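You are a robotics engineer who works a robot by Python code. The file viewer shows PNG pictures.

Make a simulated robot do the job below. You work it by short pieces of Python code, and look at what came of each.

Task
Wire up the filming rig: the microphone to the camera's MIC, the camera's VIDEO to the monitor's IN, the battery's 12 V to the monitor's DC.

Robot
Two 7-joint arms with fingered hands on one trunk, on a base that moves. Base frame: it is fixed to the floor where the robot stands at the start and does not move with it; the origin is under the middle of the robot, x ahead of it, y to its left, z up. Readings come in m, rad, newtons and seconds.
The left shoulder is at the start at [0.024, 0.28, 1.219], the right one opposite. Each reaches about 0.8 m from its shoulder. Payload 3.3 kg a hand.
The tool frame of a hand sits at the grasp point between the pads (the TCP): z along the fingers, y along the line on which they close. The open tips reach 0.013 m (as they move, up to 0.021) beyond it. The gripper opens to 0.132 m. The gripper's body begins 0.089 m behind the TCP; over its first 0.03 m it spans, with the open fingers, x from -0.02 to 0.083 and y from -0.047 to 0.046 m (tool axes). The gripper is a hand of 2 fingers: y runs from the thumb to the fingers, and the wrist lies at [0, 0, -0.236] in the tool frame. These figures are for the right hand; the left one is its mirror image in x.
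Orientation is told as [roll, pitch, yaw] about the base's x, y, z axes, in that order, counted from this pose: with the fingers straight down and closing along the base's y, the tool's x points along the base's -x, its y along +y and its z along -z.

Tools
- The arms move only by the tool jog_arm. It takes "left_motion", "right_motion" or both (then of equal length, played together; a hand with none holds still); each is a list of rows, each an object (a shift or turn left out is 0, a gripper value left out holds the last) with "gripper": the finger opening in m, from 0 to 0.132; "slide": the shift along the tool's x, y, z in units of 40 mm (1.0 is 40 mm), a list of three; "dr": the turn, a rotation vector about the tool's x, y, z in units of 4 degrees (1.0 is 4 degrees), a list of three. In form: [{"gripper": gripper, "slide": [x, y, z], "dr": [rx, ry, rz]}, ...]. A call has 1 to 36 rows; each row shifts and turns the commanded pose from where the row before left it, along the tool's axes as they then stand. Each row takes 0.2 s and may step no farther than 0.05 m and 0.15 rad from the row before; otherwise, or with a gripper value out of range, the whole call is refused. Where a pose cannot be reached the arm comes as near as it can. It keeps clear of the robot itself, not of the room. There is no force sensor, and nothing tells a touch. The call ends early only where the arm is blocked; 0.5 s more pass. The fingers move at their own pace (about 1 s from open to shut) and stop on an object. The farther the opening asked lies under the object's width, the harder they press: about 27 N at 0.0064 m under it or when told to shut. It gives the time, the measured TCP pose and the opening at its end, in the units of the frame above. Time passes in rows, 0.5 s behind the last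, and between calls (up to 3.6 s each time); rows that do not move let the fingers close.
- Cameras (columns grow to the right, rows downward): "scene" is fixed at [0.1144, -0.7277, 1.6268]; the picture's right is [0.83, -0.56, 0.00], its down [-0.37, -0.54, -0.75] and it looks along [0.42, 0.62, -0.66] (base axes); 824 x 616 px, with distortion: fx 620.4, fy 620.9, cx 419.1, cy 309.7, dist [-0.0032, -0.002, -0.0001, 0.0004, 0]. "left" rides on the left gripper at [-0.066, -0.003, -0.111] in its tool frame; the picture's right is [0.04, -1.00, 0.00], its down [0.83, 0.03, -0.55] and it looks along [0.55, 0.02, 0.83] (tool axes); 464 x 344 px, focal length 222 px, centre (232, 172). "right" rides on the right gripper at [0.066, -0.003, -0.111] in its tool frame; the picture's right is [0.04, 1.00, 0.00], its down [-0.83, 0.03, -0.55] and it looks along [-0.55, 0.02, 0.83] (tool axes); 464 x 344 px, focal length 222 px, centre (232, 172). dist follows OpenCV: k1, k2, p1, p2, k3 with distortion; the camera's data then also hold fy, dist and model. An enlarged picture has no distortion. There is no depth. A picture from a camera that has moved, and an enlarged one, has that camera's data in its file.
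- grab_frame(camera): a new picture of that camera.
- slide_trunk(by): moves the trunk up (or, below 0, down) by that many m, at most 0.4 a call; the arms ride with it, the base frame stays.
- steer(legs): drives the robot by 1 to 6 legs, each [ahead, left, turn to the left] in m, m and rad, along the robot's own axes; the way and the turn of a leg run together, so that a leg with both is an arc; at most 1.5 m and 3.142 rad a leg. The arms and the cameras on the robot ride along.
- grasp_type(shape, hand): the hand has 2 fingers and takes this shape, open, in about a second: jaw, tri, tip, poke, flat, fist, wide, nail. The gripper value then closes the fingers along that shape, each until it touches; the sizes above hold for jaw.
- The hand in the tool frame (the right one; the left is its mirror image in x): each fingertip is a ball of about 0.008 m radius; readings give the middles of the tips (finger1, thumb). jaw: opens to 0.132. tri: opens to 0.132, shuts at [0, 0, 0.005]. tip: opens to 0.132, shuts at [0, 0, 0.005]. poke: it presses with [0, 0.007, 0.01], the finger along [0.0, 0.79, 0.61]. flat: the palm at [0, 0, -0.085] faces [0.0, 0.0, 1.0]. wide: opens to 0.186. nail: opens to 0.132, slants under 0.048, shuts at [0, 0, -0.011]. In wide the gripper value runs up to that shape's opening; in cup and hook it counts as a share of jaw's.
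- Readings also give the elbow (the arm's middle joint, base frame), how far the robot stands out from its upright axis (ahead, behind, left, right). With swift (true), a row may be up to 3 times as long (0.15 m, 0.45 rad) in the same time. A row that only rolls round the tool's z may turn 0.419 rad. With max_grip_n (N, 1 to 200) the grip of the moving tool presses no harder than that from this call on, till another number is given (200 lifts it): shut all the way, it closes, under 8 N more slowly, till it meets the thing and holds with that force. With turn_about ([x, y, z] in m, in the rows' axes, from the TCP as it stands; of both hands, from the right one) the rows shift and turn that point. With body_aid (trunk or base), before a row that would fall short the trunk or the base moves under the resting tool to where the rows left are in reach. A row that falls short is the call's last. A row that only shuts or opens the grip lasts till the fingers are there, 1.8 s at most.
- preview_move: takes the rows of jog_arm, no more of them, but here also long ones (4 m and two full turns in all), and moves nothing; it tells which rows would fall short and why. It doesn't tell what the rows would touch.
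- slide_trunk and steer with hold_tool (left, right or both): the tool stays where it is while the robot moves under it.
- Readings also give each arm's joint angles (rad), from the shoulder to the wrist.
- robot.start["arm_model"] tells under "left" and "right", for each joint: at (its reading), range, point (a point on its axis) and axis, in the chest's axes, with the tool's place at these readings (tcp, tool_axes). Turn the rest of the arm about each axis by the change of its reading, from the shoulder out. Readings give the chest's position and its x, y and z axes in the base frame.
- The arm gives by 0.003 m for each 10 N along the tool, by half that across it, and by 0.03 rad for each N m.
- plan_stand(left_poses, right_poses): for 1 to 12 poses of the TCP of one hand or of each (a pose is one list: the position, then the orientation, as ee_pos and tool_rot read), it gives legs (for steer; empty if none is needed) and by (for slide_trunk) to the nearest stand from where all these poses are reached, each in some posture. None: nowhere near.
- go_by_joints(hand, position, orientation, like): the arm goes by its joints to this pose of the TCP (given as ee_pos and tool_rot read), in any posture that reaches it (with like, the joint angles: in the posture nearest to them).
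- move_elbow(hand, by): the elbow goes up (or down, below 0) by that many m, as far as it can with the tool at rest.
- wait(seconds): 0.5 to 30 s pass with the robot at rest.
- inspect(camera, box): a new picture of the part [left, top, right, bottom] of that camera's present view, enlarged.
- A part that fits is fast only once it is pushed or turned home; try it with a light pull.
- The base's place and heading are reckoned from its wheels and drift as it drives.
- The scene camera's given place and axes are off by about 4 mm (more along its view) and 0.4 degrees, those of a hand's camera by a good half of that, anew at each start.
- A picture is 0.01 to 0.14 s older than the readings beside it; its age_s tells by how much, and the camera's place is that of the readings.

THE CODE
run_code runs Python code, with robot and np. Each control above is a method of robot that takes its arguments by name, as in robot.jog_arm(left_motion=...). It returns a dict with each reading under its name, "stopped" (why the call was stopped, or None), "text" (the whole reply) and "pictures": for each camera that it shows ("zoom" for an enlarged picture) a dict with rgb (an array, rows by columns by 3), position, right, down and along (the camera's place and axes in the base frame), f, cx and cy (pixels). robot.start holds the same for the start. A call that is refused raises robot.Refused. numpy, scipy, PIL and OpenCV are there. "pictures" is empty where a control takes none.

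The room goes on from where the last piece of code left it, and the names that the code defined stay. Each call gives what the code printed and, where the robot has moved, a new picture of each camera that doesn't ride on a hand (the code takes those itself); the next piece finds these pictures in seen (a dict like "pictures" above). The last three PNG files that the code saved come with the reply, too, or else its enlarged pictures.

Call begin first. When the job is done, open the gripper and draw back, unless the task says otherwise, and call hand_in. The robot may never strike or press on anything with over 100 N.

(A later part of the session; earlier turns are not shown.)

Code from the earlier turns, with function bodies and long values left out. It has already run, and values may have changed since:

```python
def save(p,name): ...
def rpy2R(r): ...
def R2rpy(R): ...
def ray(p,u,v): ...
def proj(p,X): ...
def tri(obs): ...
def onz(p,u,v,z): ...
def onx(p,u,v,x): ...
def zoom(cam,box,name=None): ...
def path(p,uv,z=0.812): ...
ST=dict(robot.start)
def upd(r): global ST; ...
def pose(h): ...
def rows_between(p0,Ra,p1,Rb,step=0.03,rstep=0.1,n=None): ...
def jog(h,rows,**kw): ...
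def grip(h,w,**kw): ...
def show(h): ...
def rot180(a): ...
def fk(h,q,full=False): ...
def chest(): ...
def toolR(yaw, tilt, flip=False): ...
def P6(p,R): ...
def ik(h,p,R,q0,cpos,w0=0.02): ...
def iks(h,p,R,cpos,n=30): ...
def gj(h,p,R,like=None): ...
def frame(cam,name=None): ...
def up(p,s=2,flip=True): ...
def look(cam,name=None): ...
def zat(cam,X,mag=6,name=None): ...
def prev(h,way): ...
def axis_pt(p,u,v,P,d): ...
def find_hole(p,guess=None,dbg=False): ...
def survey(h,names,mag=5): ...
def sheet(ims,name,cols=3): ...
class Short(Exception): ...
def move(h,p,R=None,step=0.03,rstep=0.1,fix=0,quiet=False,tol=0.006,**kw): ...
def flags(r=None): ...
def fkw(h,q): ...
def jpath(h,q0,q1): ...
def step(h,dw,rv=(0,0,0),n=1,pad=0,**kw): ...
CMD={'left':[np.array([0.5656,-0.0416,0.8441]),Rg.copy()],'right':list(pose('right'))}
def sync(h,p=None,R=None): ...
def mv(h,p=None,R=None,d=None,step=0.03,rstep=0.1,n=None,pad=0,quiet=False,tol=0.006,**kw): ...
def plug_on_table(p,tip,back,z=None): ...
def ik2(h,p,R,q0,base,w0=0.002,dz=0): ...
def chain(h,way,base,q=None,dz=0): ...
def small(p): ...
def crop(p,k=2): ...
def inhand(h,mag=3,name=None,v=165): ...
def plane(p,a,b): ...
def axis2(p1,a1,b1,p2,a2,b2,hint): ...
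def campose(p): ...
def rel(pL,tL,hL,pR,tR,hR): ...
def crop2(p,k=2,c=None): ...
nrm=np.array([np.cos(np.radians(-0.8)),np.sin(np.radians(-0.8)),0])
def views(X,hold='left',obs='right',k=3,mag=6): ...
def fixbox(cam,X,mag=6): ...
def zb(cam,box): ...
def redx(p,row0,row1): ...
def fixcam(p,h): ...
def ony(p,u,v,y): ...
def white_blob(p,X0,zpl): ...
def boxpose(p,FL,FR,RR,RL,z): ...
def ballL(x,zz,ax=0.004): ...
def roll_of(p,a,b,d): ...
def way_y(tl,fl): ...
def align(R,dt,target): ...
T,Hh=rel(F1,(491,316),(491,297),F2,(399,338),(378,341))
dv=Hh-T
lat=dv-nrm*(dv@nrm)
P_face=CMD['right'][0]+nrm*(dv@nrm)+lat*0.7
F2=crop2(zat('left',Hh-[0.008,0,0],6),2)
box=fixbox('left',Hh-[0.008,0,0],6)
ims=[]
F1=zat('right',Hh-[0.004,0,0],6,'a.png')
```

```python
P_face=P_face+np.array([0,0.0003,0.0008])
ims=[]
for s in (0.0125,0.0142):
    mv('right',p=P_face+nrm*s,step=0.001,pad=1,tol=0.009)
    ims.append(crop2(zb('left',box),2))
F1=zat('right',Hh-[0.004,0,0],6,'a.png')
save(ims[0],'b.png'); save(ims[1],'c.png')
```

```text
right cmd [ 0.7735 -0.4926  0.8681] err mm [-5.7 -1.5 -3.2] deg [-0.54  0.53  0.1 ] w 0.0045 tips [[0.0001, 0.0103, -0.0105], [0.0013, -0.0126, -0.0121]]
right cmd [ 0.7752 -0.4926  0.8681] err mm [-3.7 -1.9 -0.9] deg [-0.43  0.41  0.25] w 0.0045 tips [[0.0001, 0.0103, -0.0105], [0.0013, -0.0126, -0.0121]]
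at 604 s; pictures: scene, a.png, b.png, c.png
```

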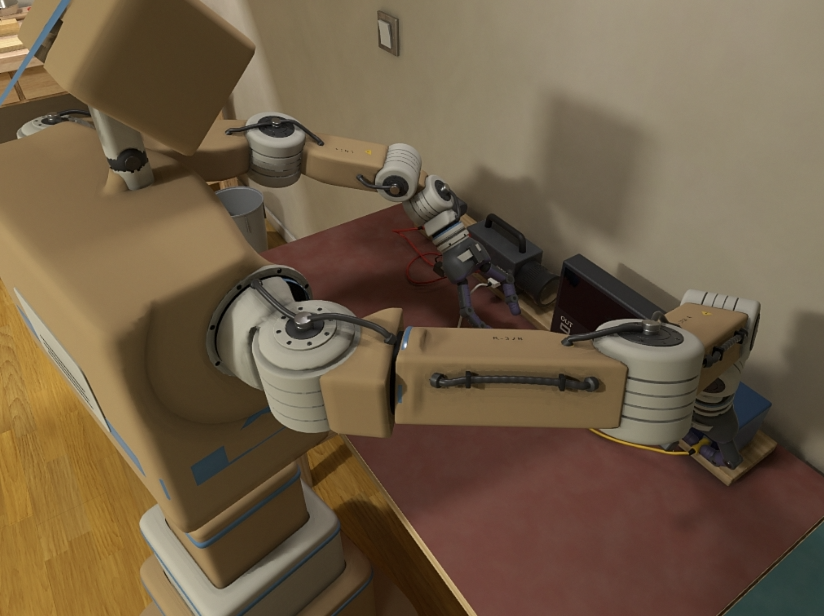

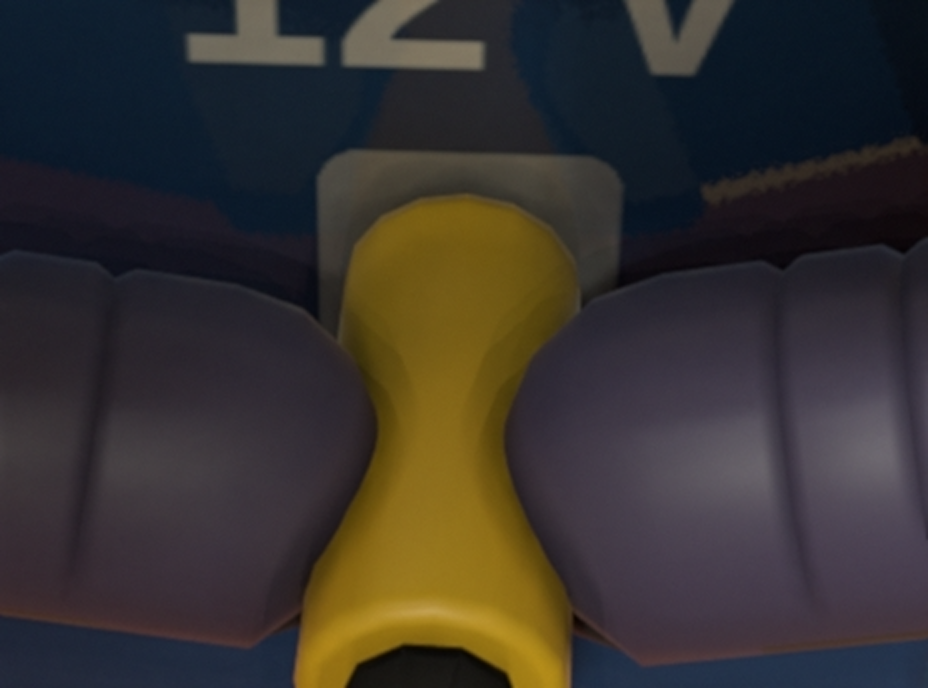

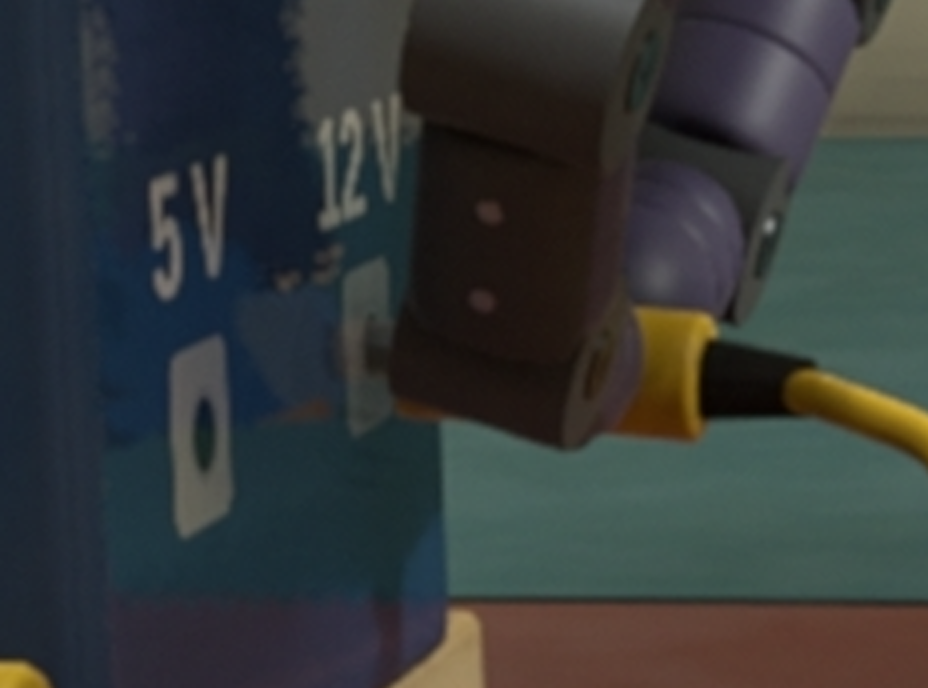

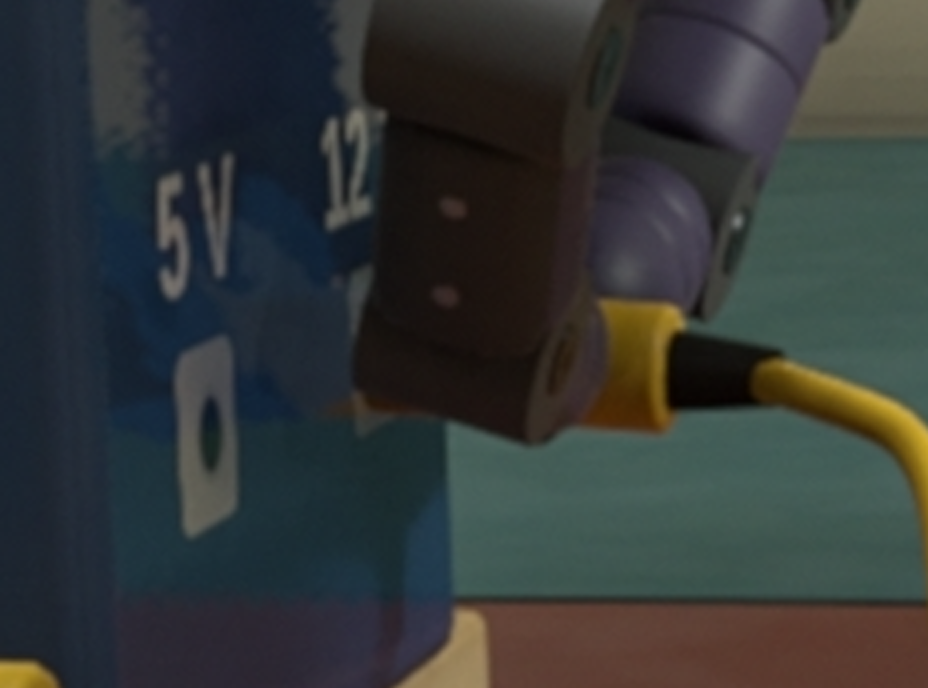

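```python
ims=[]
for s in (0.0157,0.0085):
    mv('right',p=P_face+nrm*s,step=0.001,pad=1,tol=0.009)
    ims.append(crop2(zb('left',box),2))
F1=zat('right',Hh-[0.004,0,0],6,'a.png')
save(ims[0],'b.png'); save(ims[1],'c.png')
```

```text
right cmd [ 0.7767 -0.4926  0.8681] err mm [-5.1 -2.  -0.9] deg [-0.43  0.41  0.25] w 0.0045 tips [[0.0001, 0.0103, -0.0105], [0.0013, -0.0126, -0.0121]]
right cmd [ 0.7695 -0.4925  0.8681] err mm [ 1.3 -2.1 -0.1] deg [-0.44  0.01  0.19] w 0.003 tips [[0.0001, 0.0089, -0.0104], [-0.0003, -0.0122, -0.0108]]
at 606 s; pictures: scene, a.png, b.png, c.png
```

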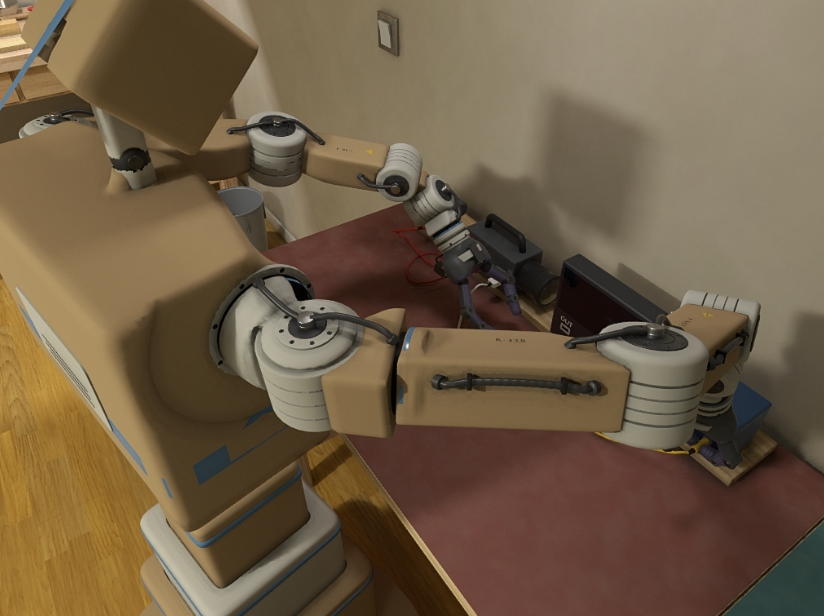

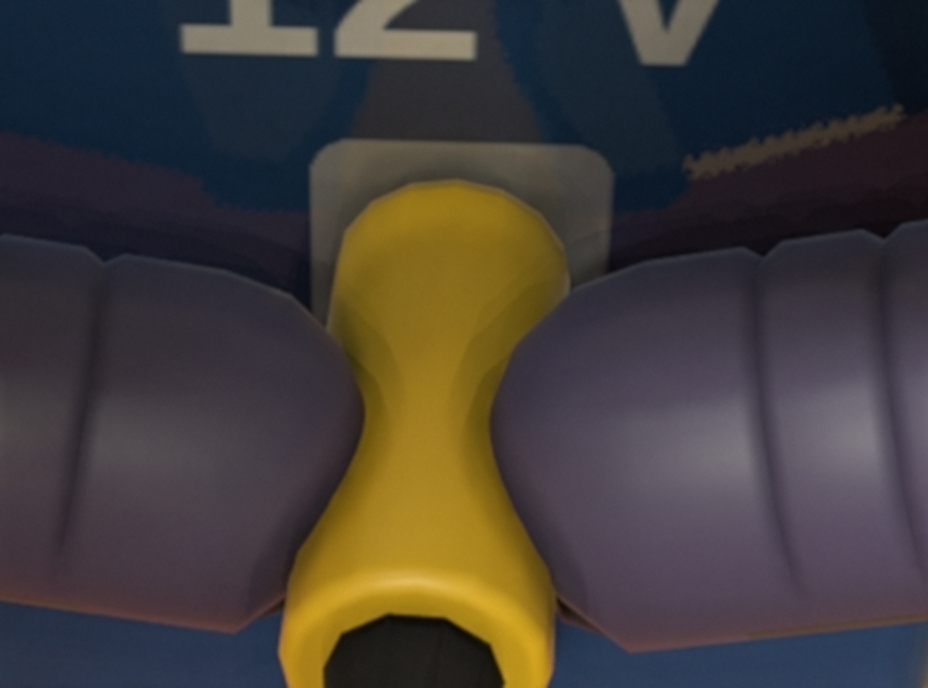

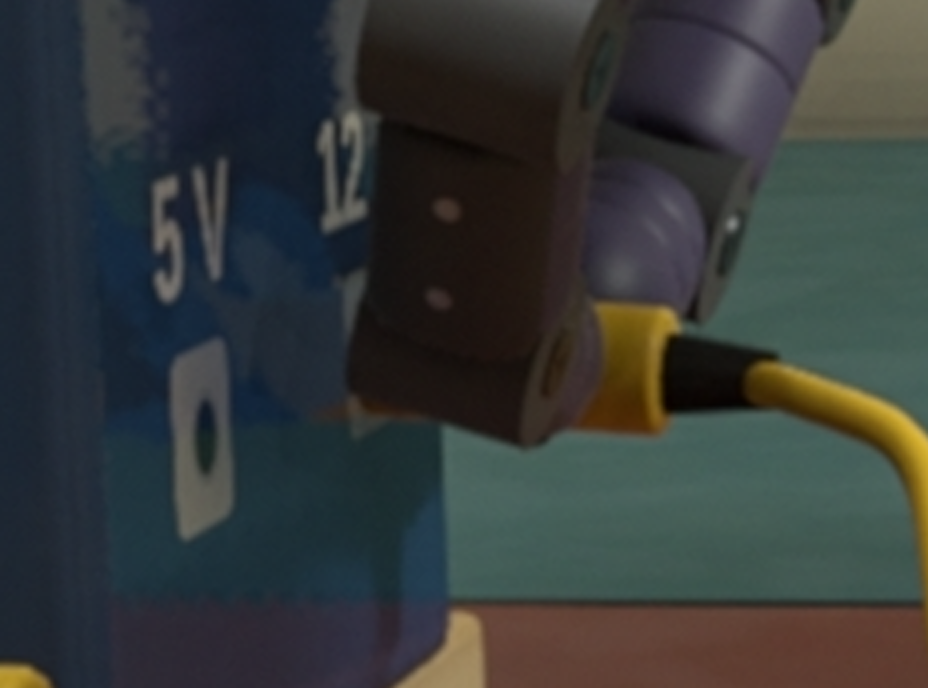

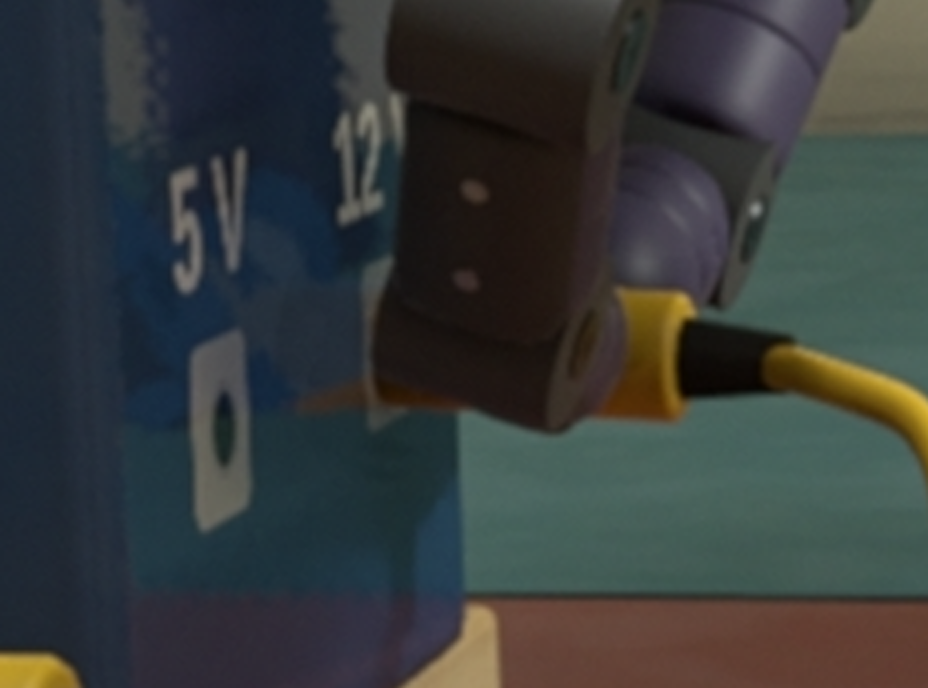

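```python
for s in (0.013,0.0105):
    mv('right',p=P_face+nrm*s,step=0.0015,pad=1,tol=0.009)
jog('right',[{'gripper':0.02},{},{}])
print(ST['right_gripper_width'])
mv('right',d=[-0.012,0,0.027],step=0.007)
mv('right',d=[-0.04,0,0.035],pad=1)
F1=zat('right',Hh-[0.015,0,0],3,'a.png'); F2=crop2(zat('left',Hh-[0.012,0,0],6),2); save(F2,'b.png')
```

```text
right cmd [ 0.774  -0.4926  0.8681] err mm [-3.1 -2.  -0.4] deg [-0.22  0.3   0.26] w 0.0034 tips [[0.0001, 0.0089, -0.0104], [-0.0003, -0.0122, -0.0108]]
right cmd [ 0.7715 -0.4925  0.8681] err mm [-0.6 -2.1 -0.3] deg [-0.38  0.18  0.15] w 0.0033 tips [[0.0001, 0.0089, -0.0104], [-0.0003, -0.0122, -0.0108]]
0.0198
right cmd [ 0.7595 -0.4925  0.8951] err mm [-0.5 -0.9 -1.2] deg [-0.27 -0.05  0.24] w 0.0196 tips [[0.0006, 0.0176, -0.0096], [0.0003, -0.0192, -0.0113]]
right cmd [ 0.7195 -0.4925  0.9301] err mm [-0.4 -1.1 -0.5] deg [-0.27 -0.05  0.24] w 0.0196 tips [[0.0006, 0.0176, -0.0096], [0.0003, -0.0192, -0.0113]]
at 612 s; pictures: scene, a.png, b.png
```

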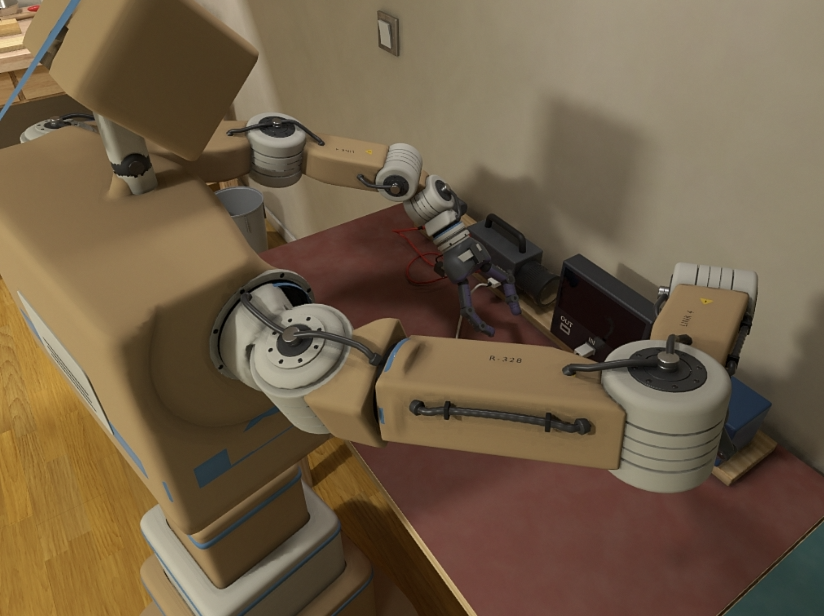

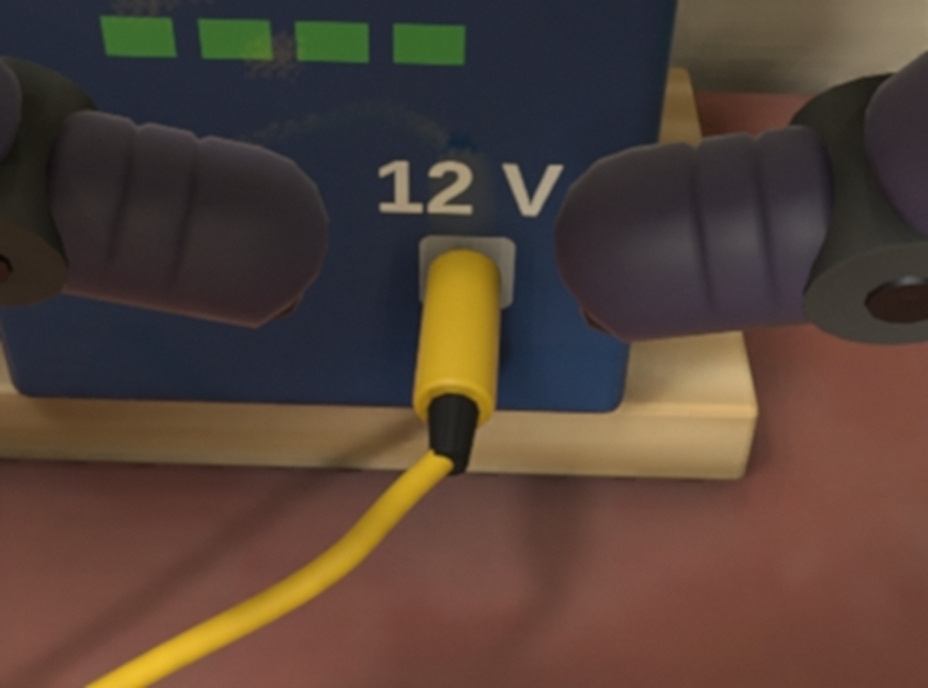

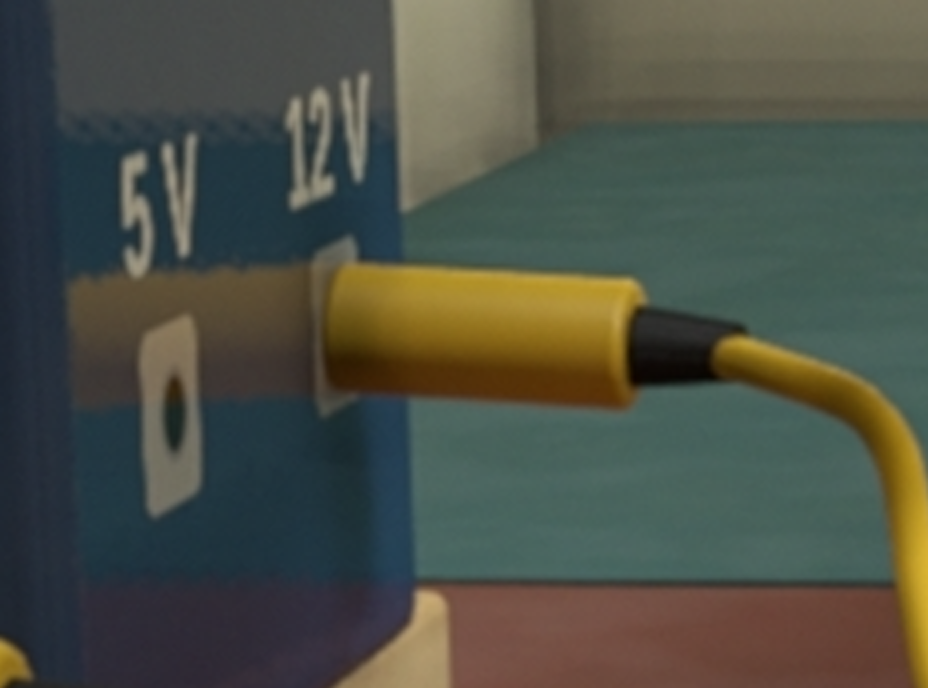

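```python
look('left','a.png')
look('right','b.png')
print(CMD['left'][0],CMD['right'][0])
prev('right',[(CMD['right'][0]+[-0.10,0,0.07],CMD['right'][1]),(CMD['right'][0]+[-0.14,0.03,0.12],CMD['right'][1])])
prev('left',[(CMD['left'][0]+[-0.0,0,0.06],CMD['left'][1]),(CMD['left'][0]+[-0.10,0.10,0.13],CMD['left'][1])])
```

```text
[ 0.675 -0.15   0.915] [ 0.7195 -0.4925  0.9301]
3 right hand would fall short: row 3 (row 3: joint 3, 5 at its end (1 is at the shoulder); short by 0.012 m and 0.0 rad; another posture of the arm reaches the last pose; with body_aid the robot looks for a place from which the rows are in reach)
right fingertips at the last pose, as now bent (base frame): [[0.576, -0.444, 1.06], [0.576, -0.481, 1.061]]
3 every row is in reach
left fingertips at the last pose, as now bent (base frame): [[0.541, -0.061, 1.042], [0.61, -0.045, 1.042]]
at 612 s; pictures: scene, a.png, b.png
```

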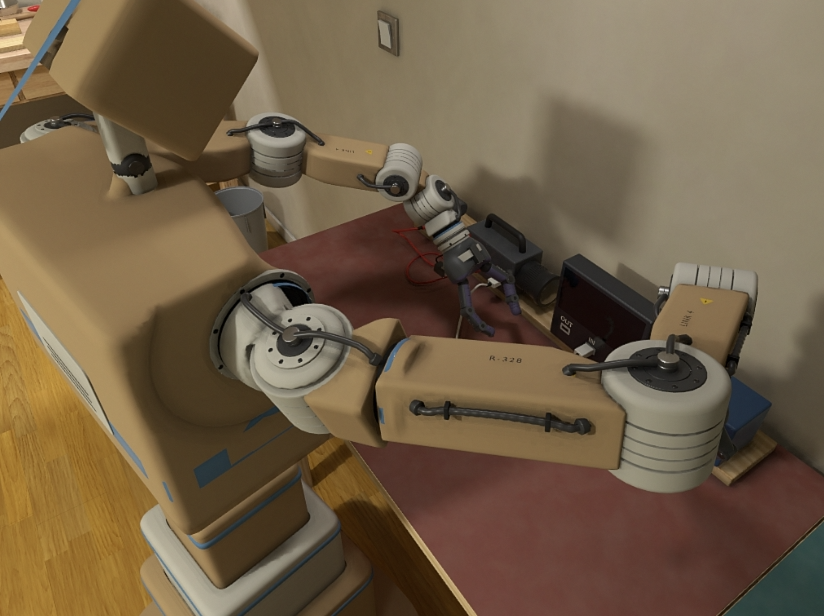

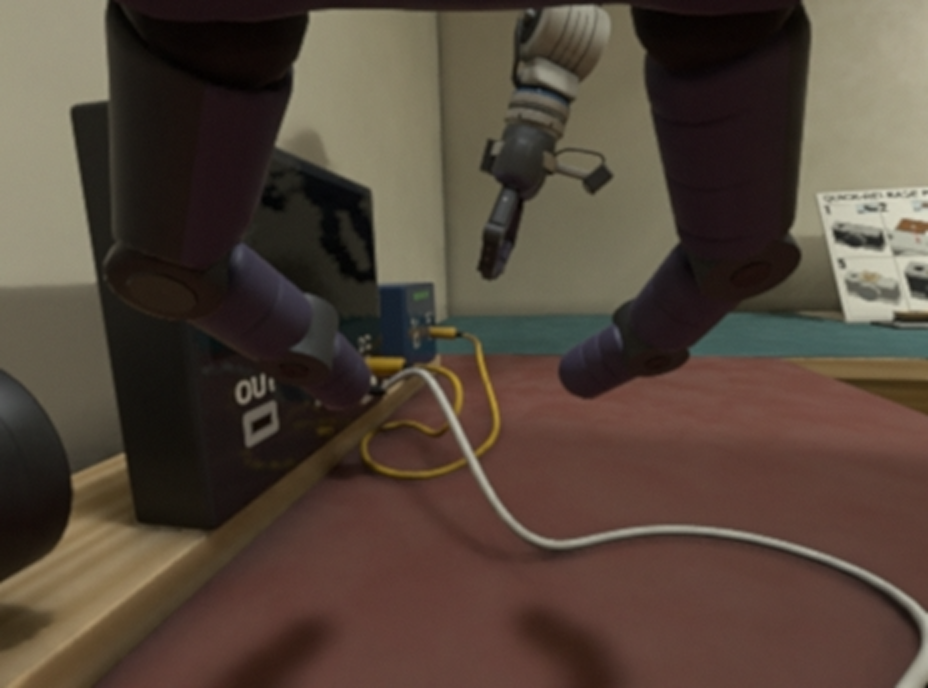

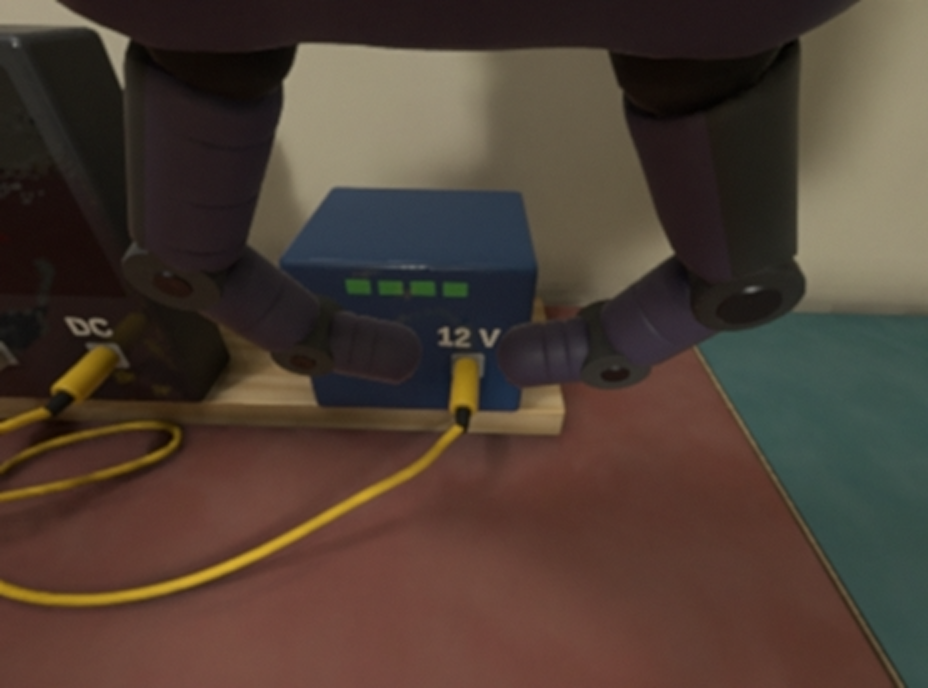

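```python
mv('left',d=[-0.03,0,0.03],step=0.015,pad=1)
A=zat('left',np.array([0.765,-0.31,0.873]),5,'a.png')
mv('right',d=[-0.09,0,0.05],step=0.02)
jog('right',[{'gripper':0.09},{},{},{}])
mv('left',d=[-0.07,0.10,0.10],step=0.02)
jog('left',[{'gripper':0.09},{},{},{}])
look('left','b.png'); look('right','c.png')
```

```text
left cmd [ 0.645 -0.15   0.945] err mm [-1.7  1.4 -0. ] deg [ 0.14 -0.01  0.23] w 0.0554 tips [[0.0004, 0.0351, 0.006], [0.0, -0.0361, 0.0049]]
right cmd [ 0.6295 -0.4925  0.9801] err mm [ 0.4 -1.1 -0.2] deg [-0.22 -0.05  0.2 ] w 0.0196 tips [[0.0006, 0.0176, -0.0096], [0.0003, -0.0192, -0.0113]]
left cmd [ 0.575 -0.05   1.045] err mm [0.2 2.5 0.3] deg [0.12 0.07 0.15] w 0.0554 tips [[0.0004, 0.0351, 0.006], [0.0, -0.0361, 0.0049]]
at 621 s; pictures: scene, a.png, b.png, c.png
```

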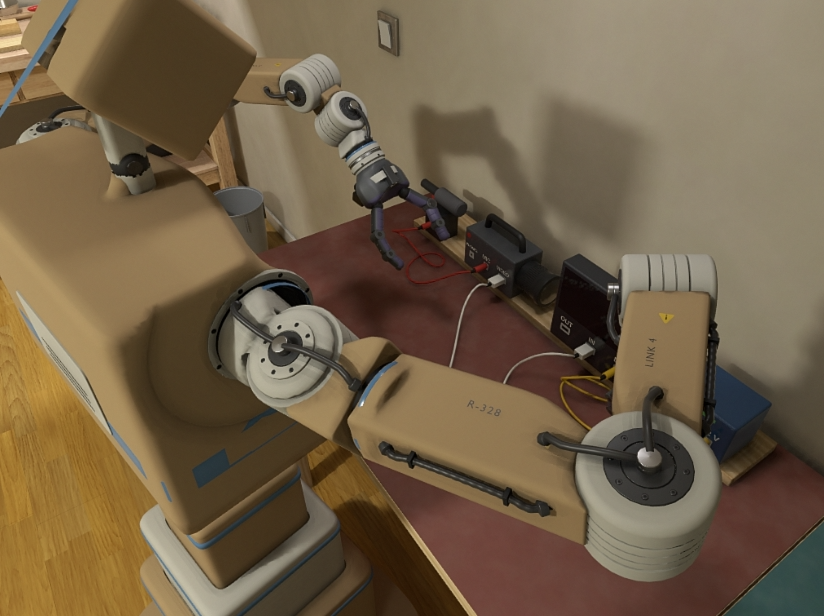

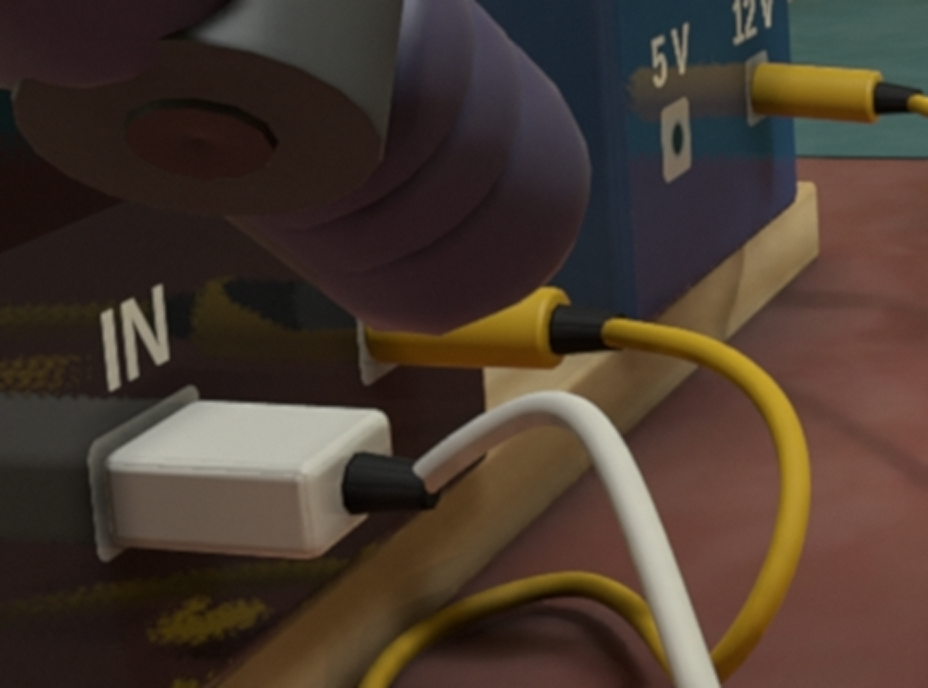

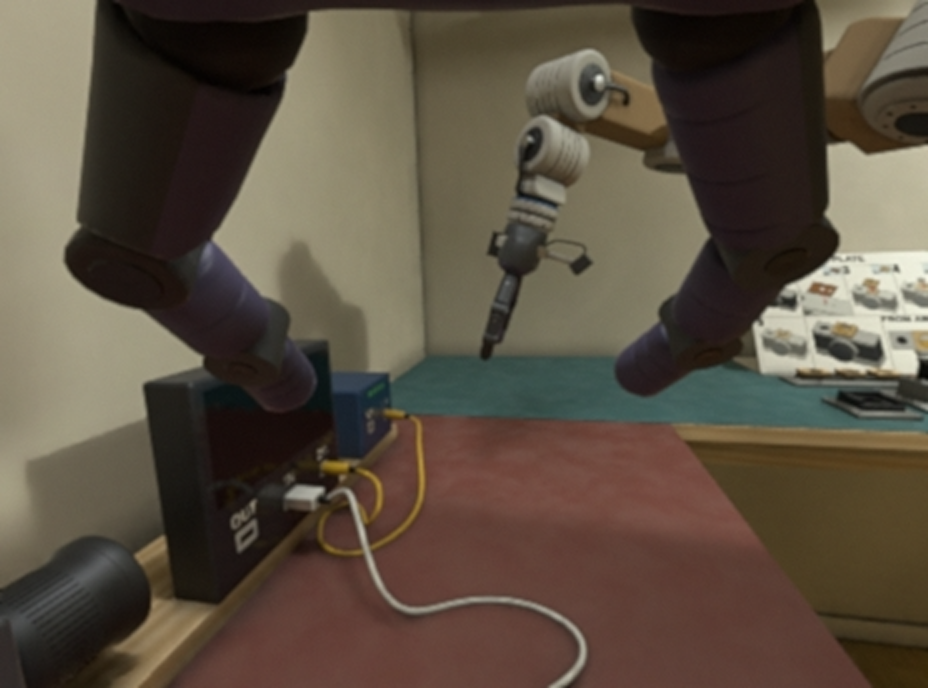

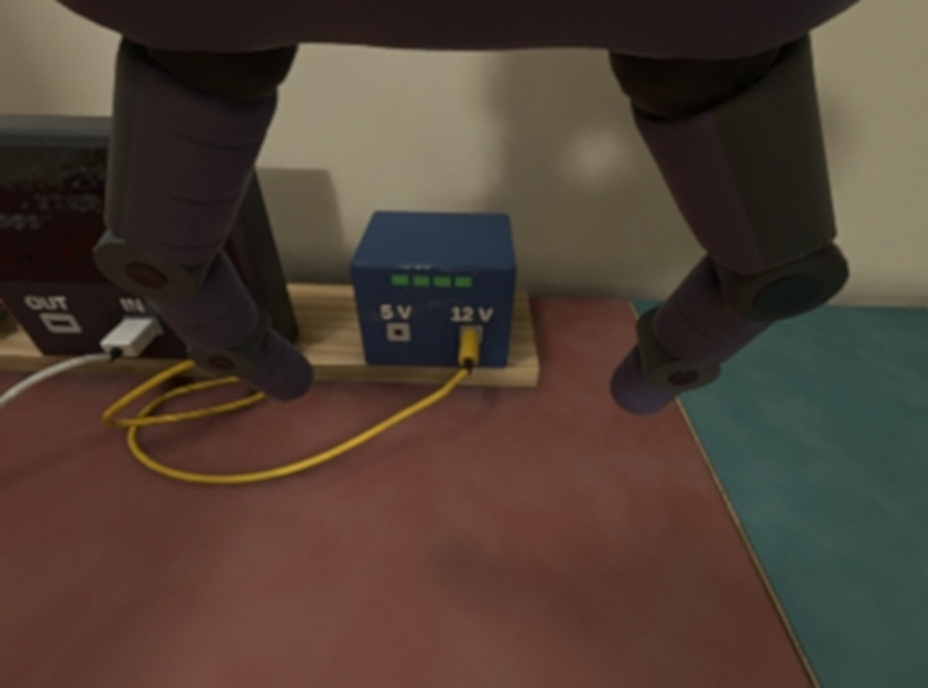

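```python
robot.wait(seconds=3)
zoom('scene',[455,235,545,302],'a.png')
zoom('scene',[385,185,475,252],'b.png')
zoom('scene',[380,160,800,474],'c.png')
```

```text
at 624 s; pictures: scene, a.png, b.png, c.png
```

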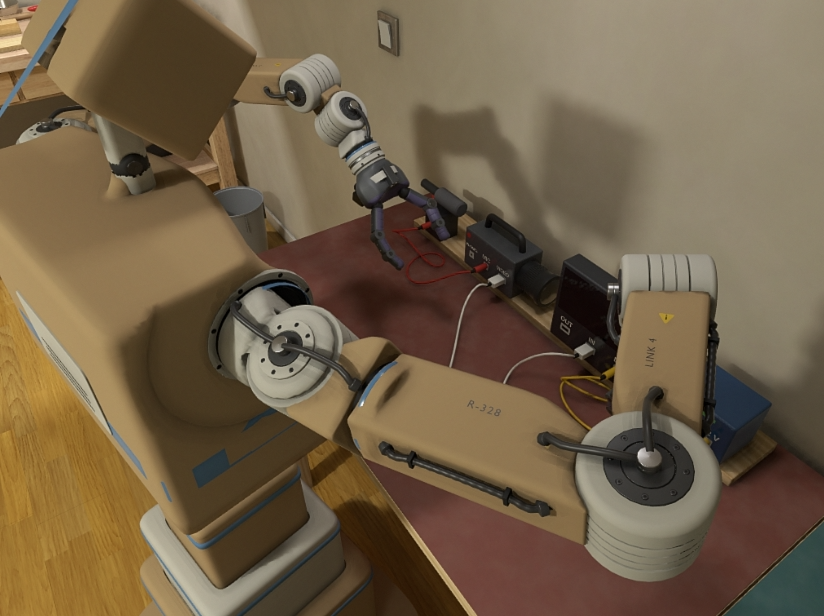

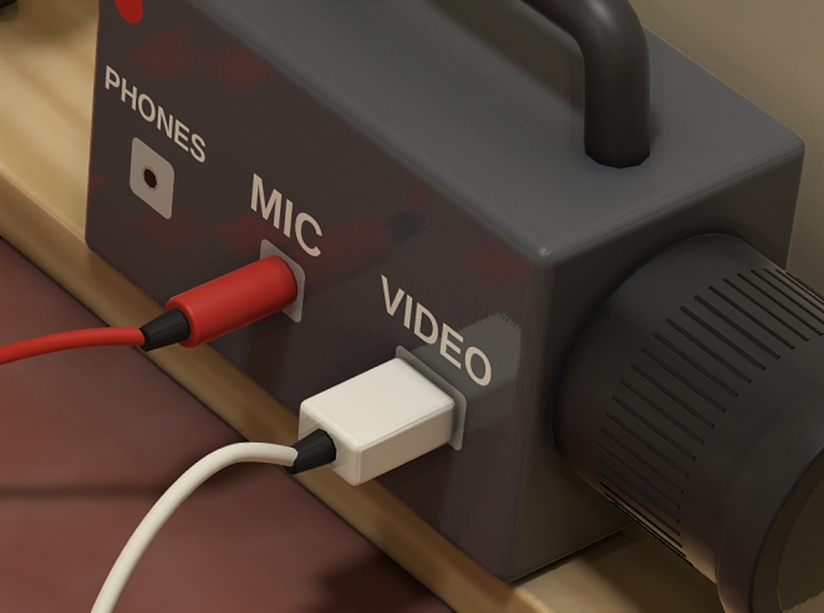

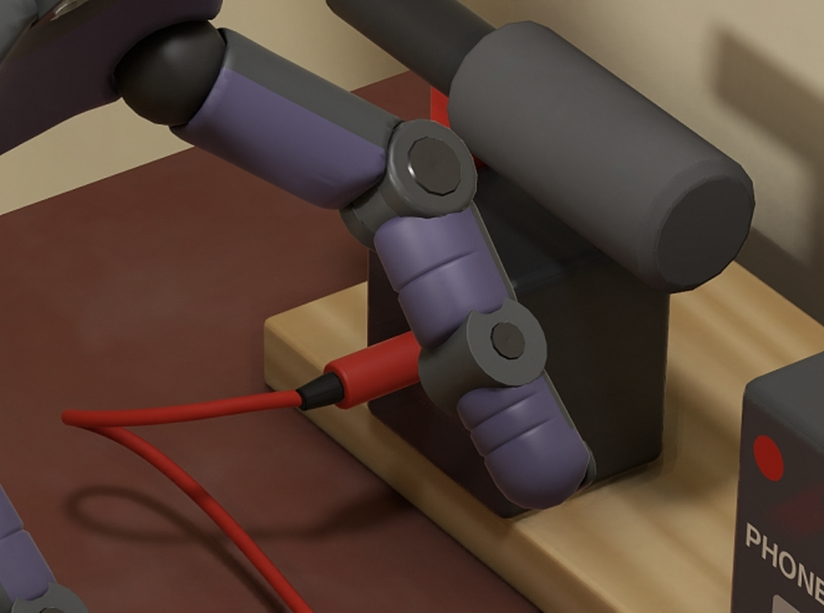

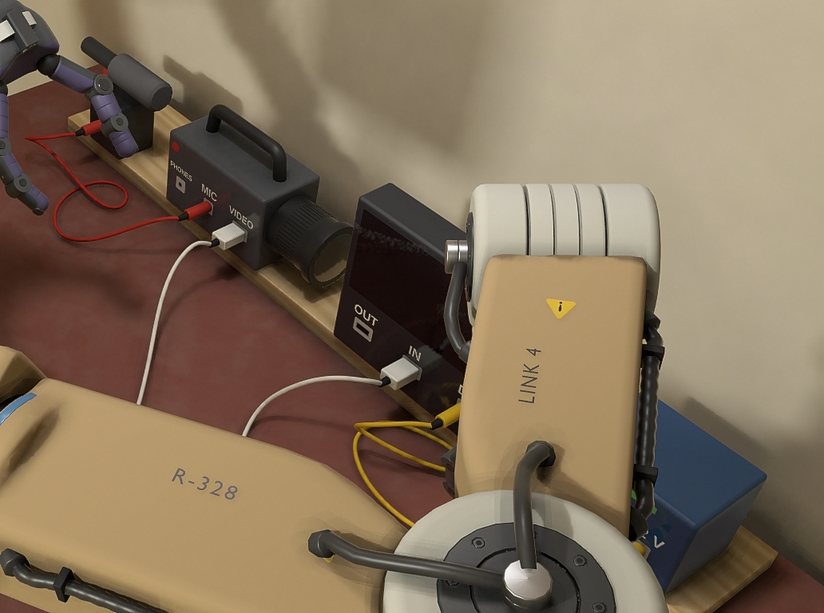

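```python
prev('left',[(CMD['left'][0]+[-0.045,0.03,0.03],CMD['left'][1])])
mv('left',d=[-0.045,0.03,0.03],step=0.02,pad=1)
zoom('scene',[385,185,475,252],'a.png')
_=zat('left',np.array([0.765,-0.37,0.873]),6,'b.png')
s0=robot.start['pictures']['scene']['rgb']; s1=frame('scene')['rgb']
from PIL import Image
Image.fromarray(np.vstack([s0[150:500,360:824],s1[150:500,360:824]]).astype('uint8')).resize((696,1050)).save('c.png')
```

```text
1 every row is in reach
left fingertips at the last pose, as now bent (base frame): [[0.48, -0.036, 1.071], [0.583, -0.013, 1.071]]
left cmd [ 0.53  -0.02   1.075] err mm [ 0.   2.3 -0.5] deg [0.12 0.07 0.15] w 0.0875 tips [[0.0001, 0.0525, 0.0047], [-0.0003, -0.0524, 0.0047]]
at 625 s; pictures: scene, a.png, b.png, c.png
```

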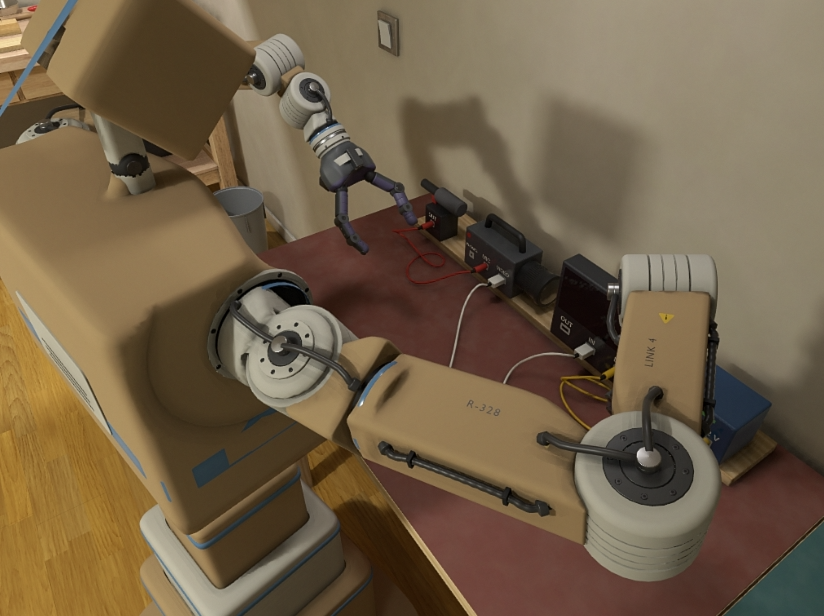

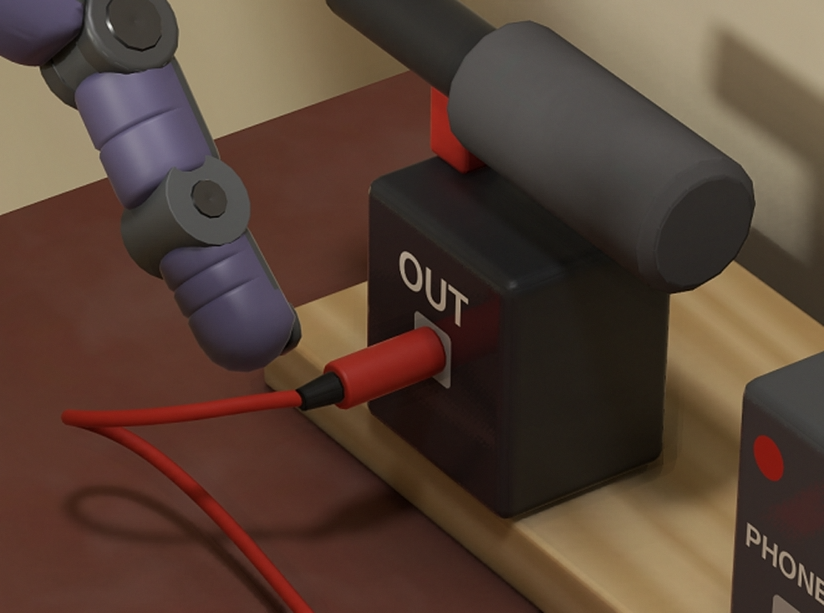

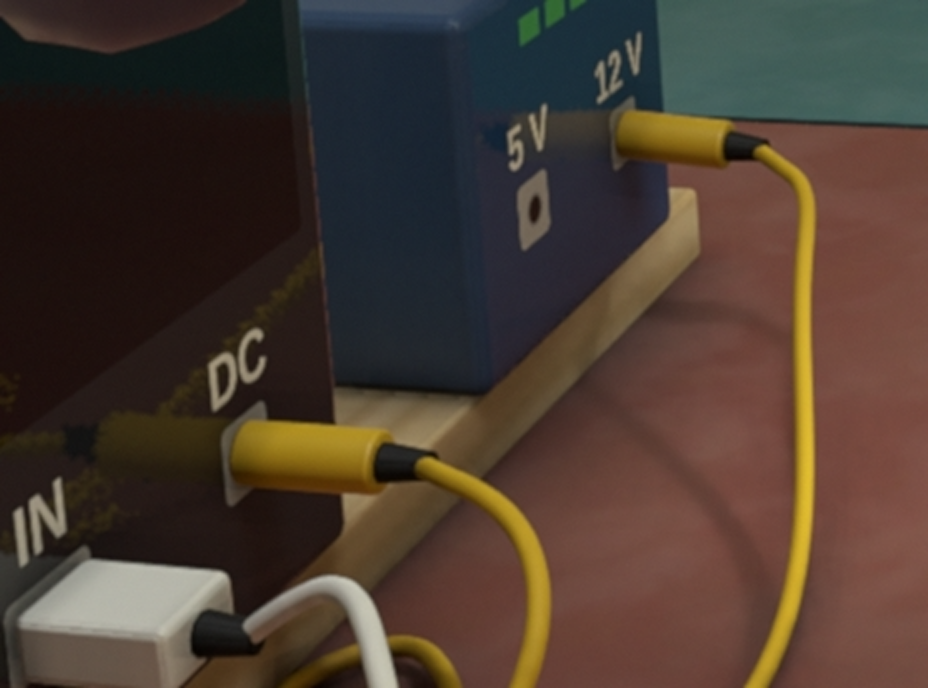

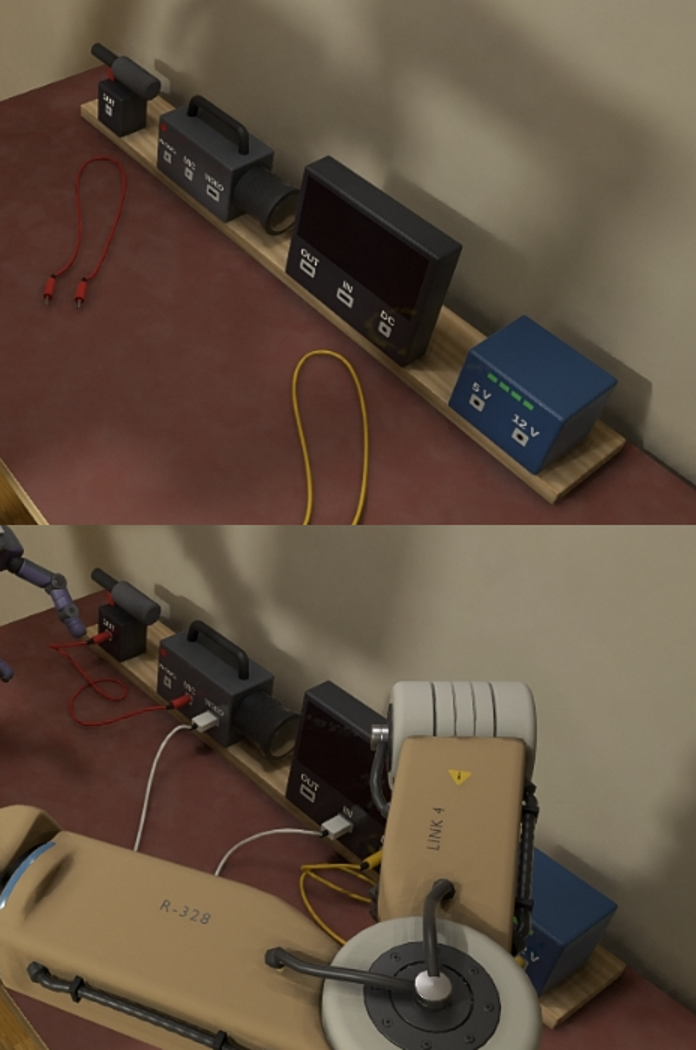

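Request:
hand_in()

```text
Handed in.
```

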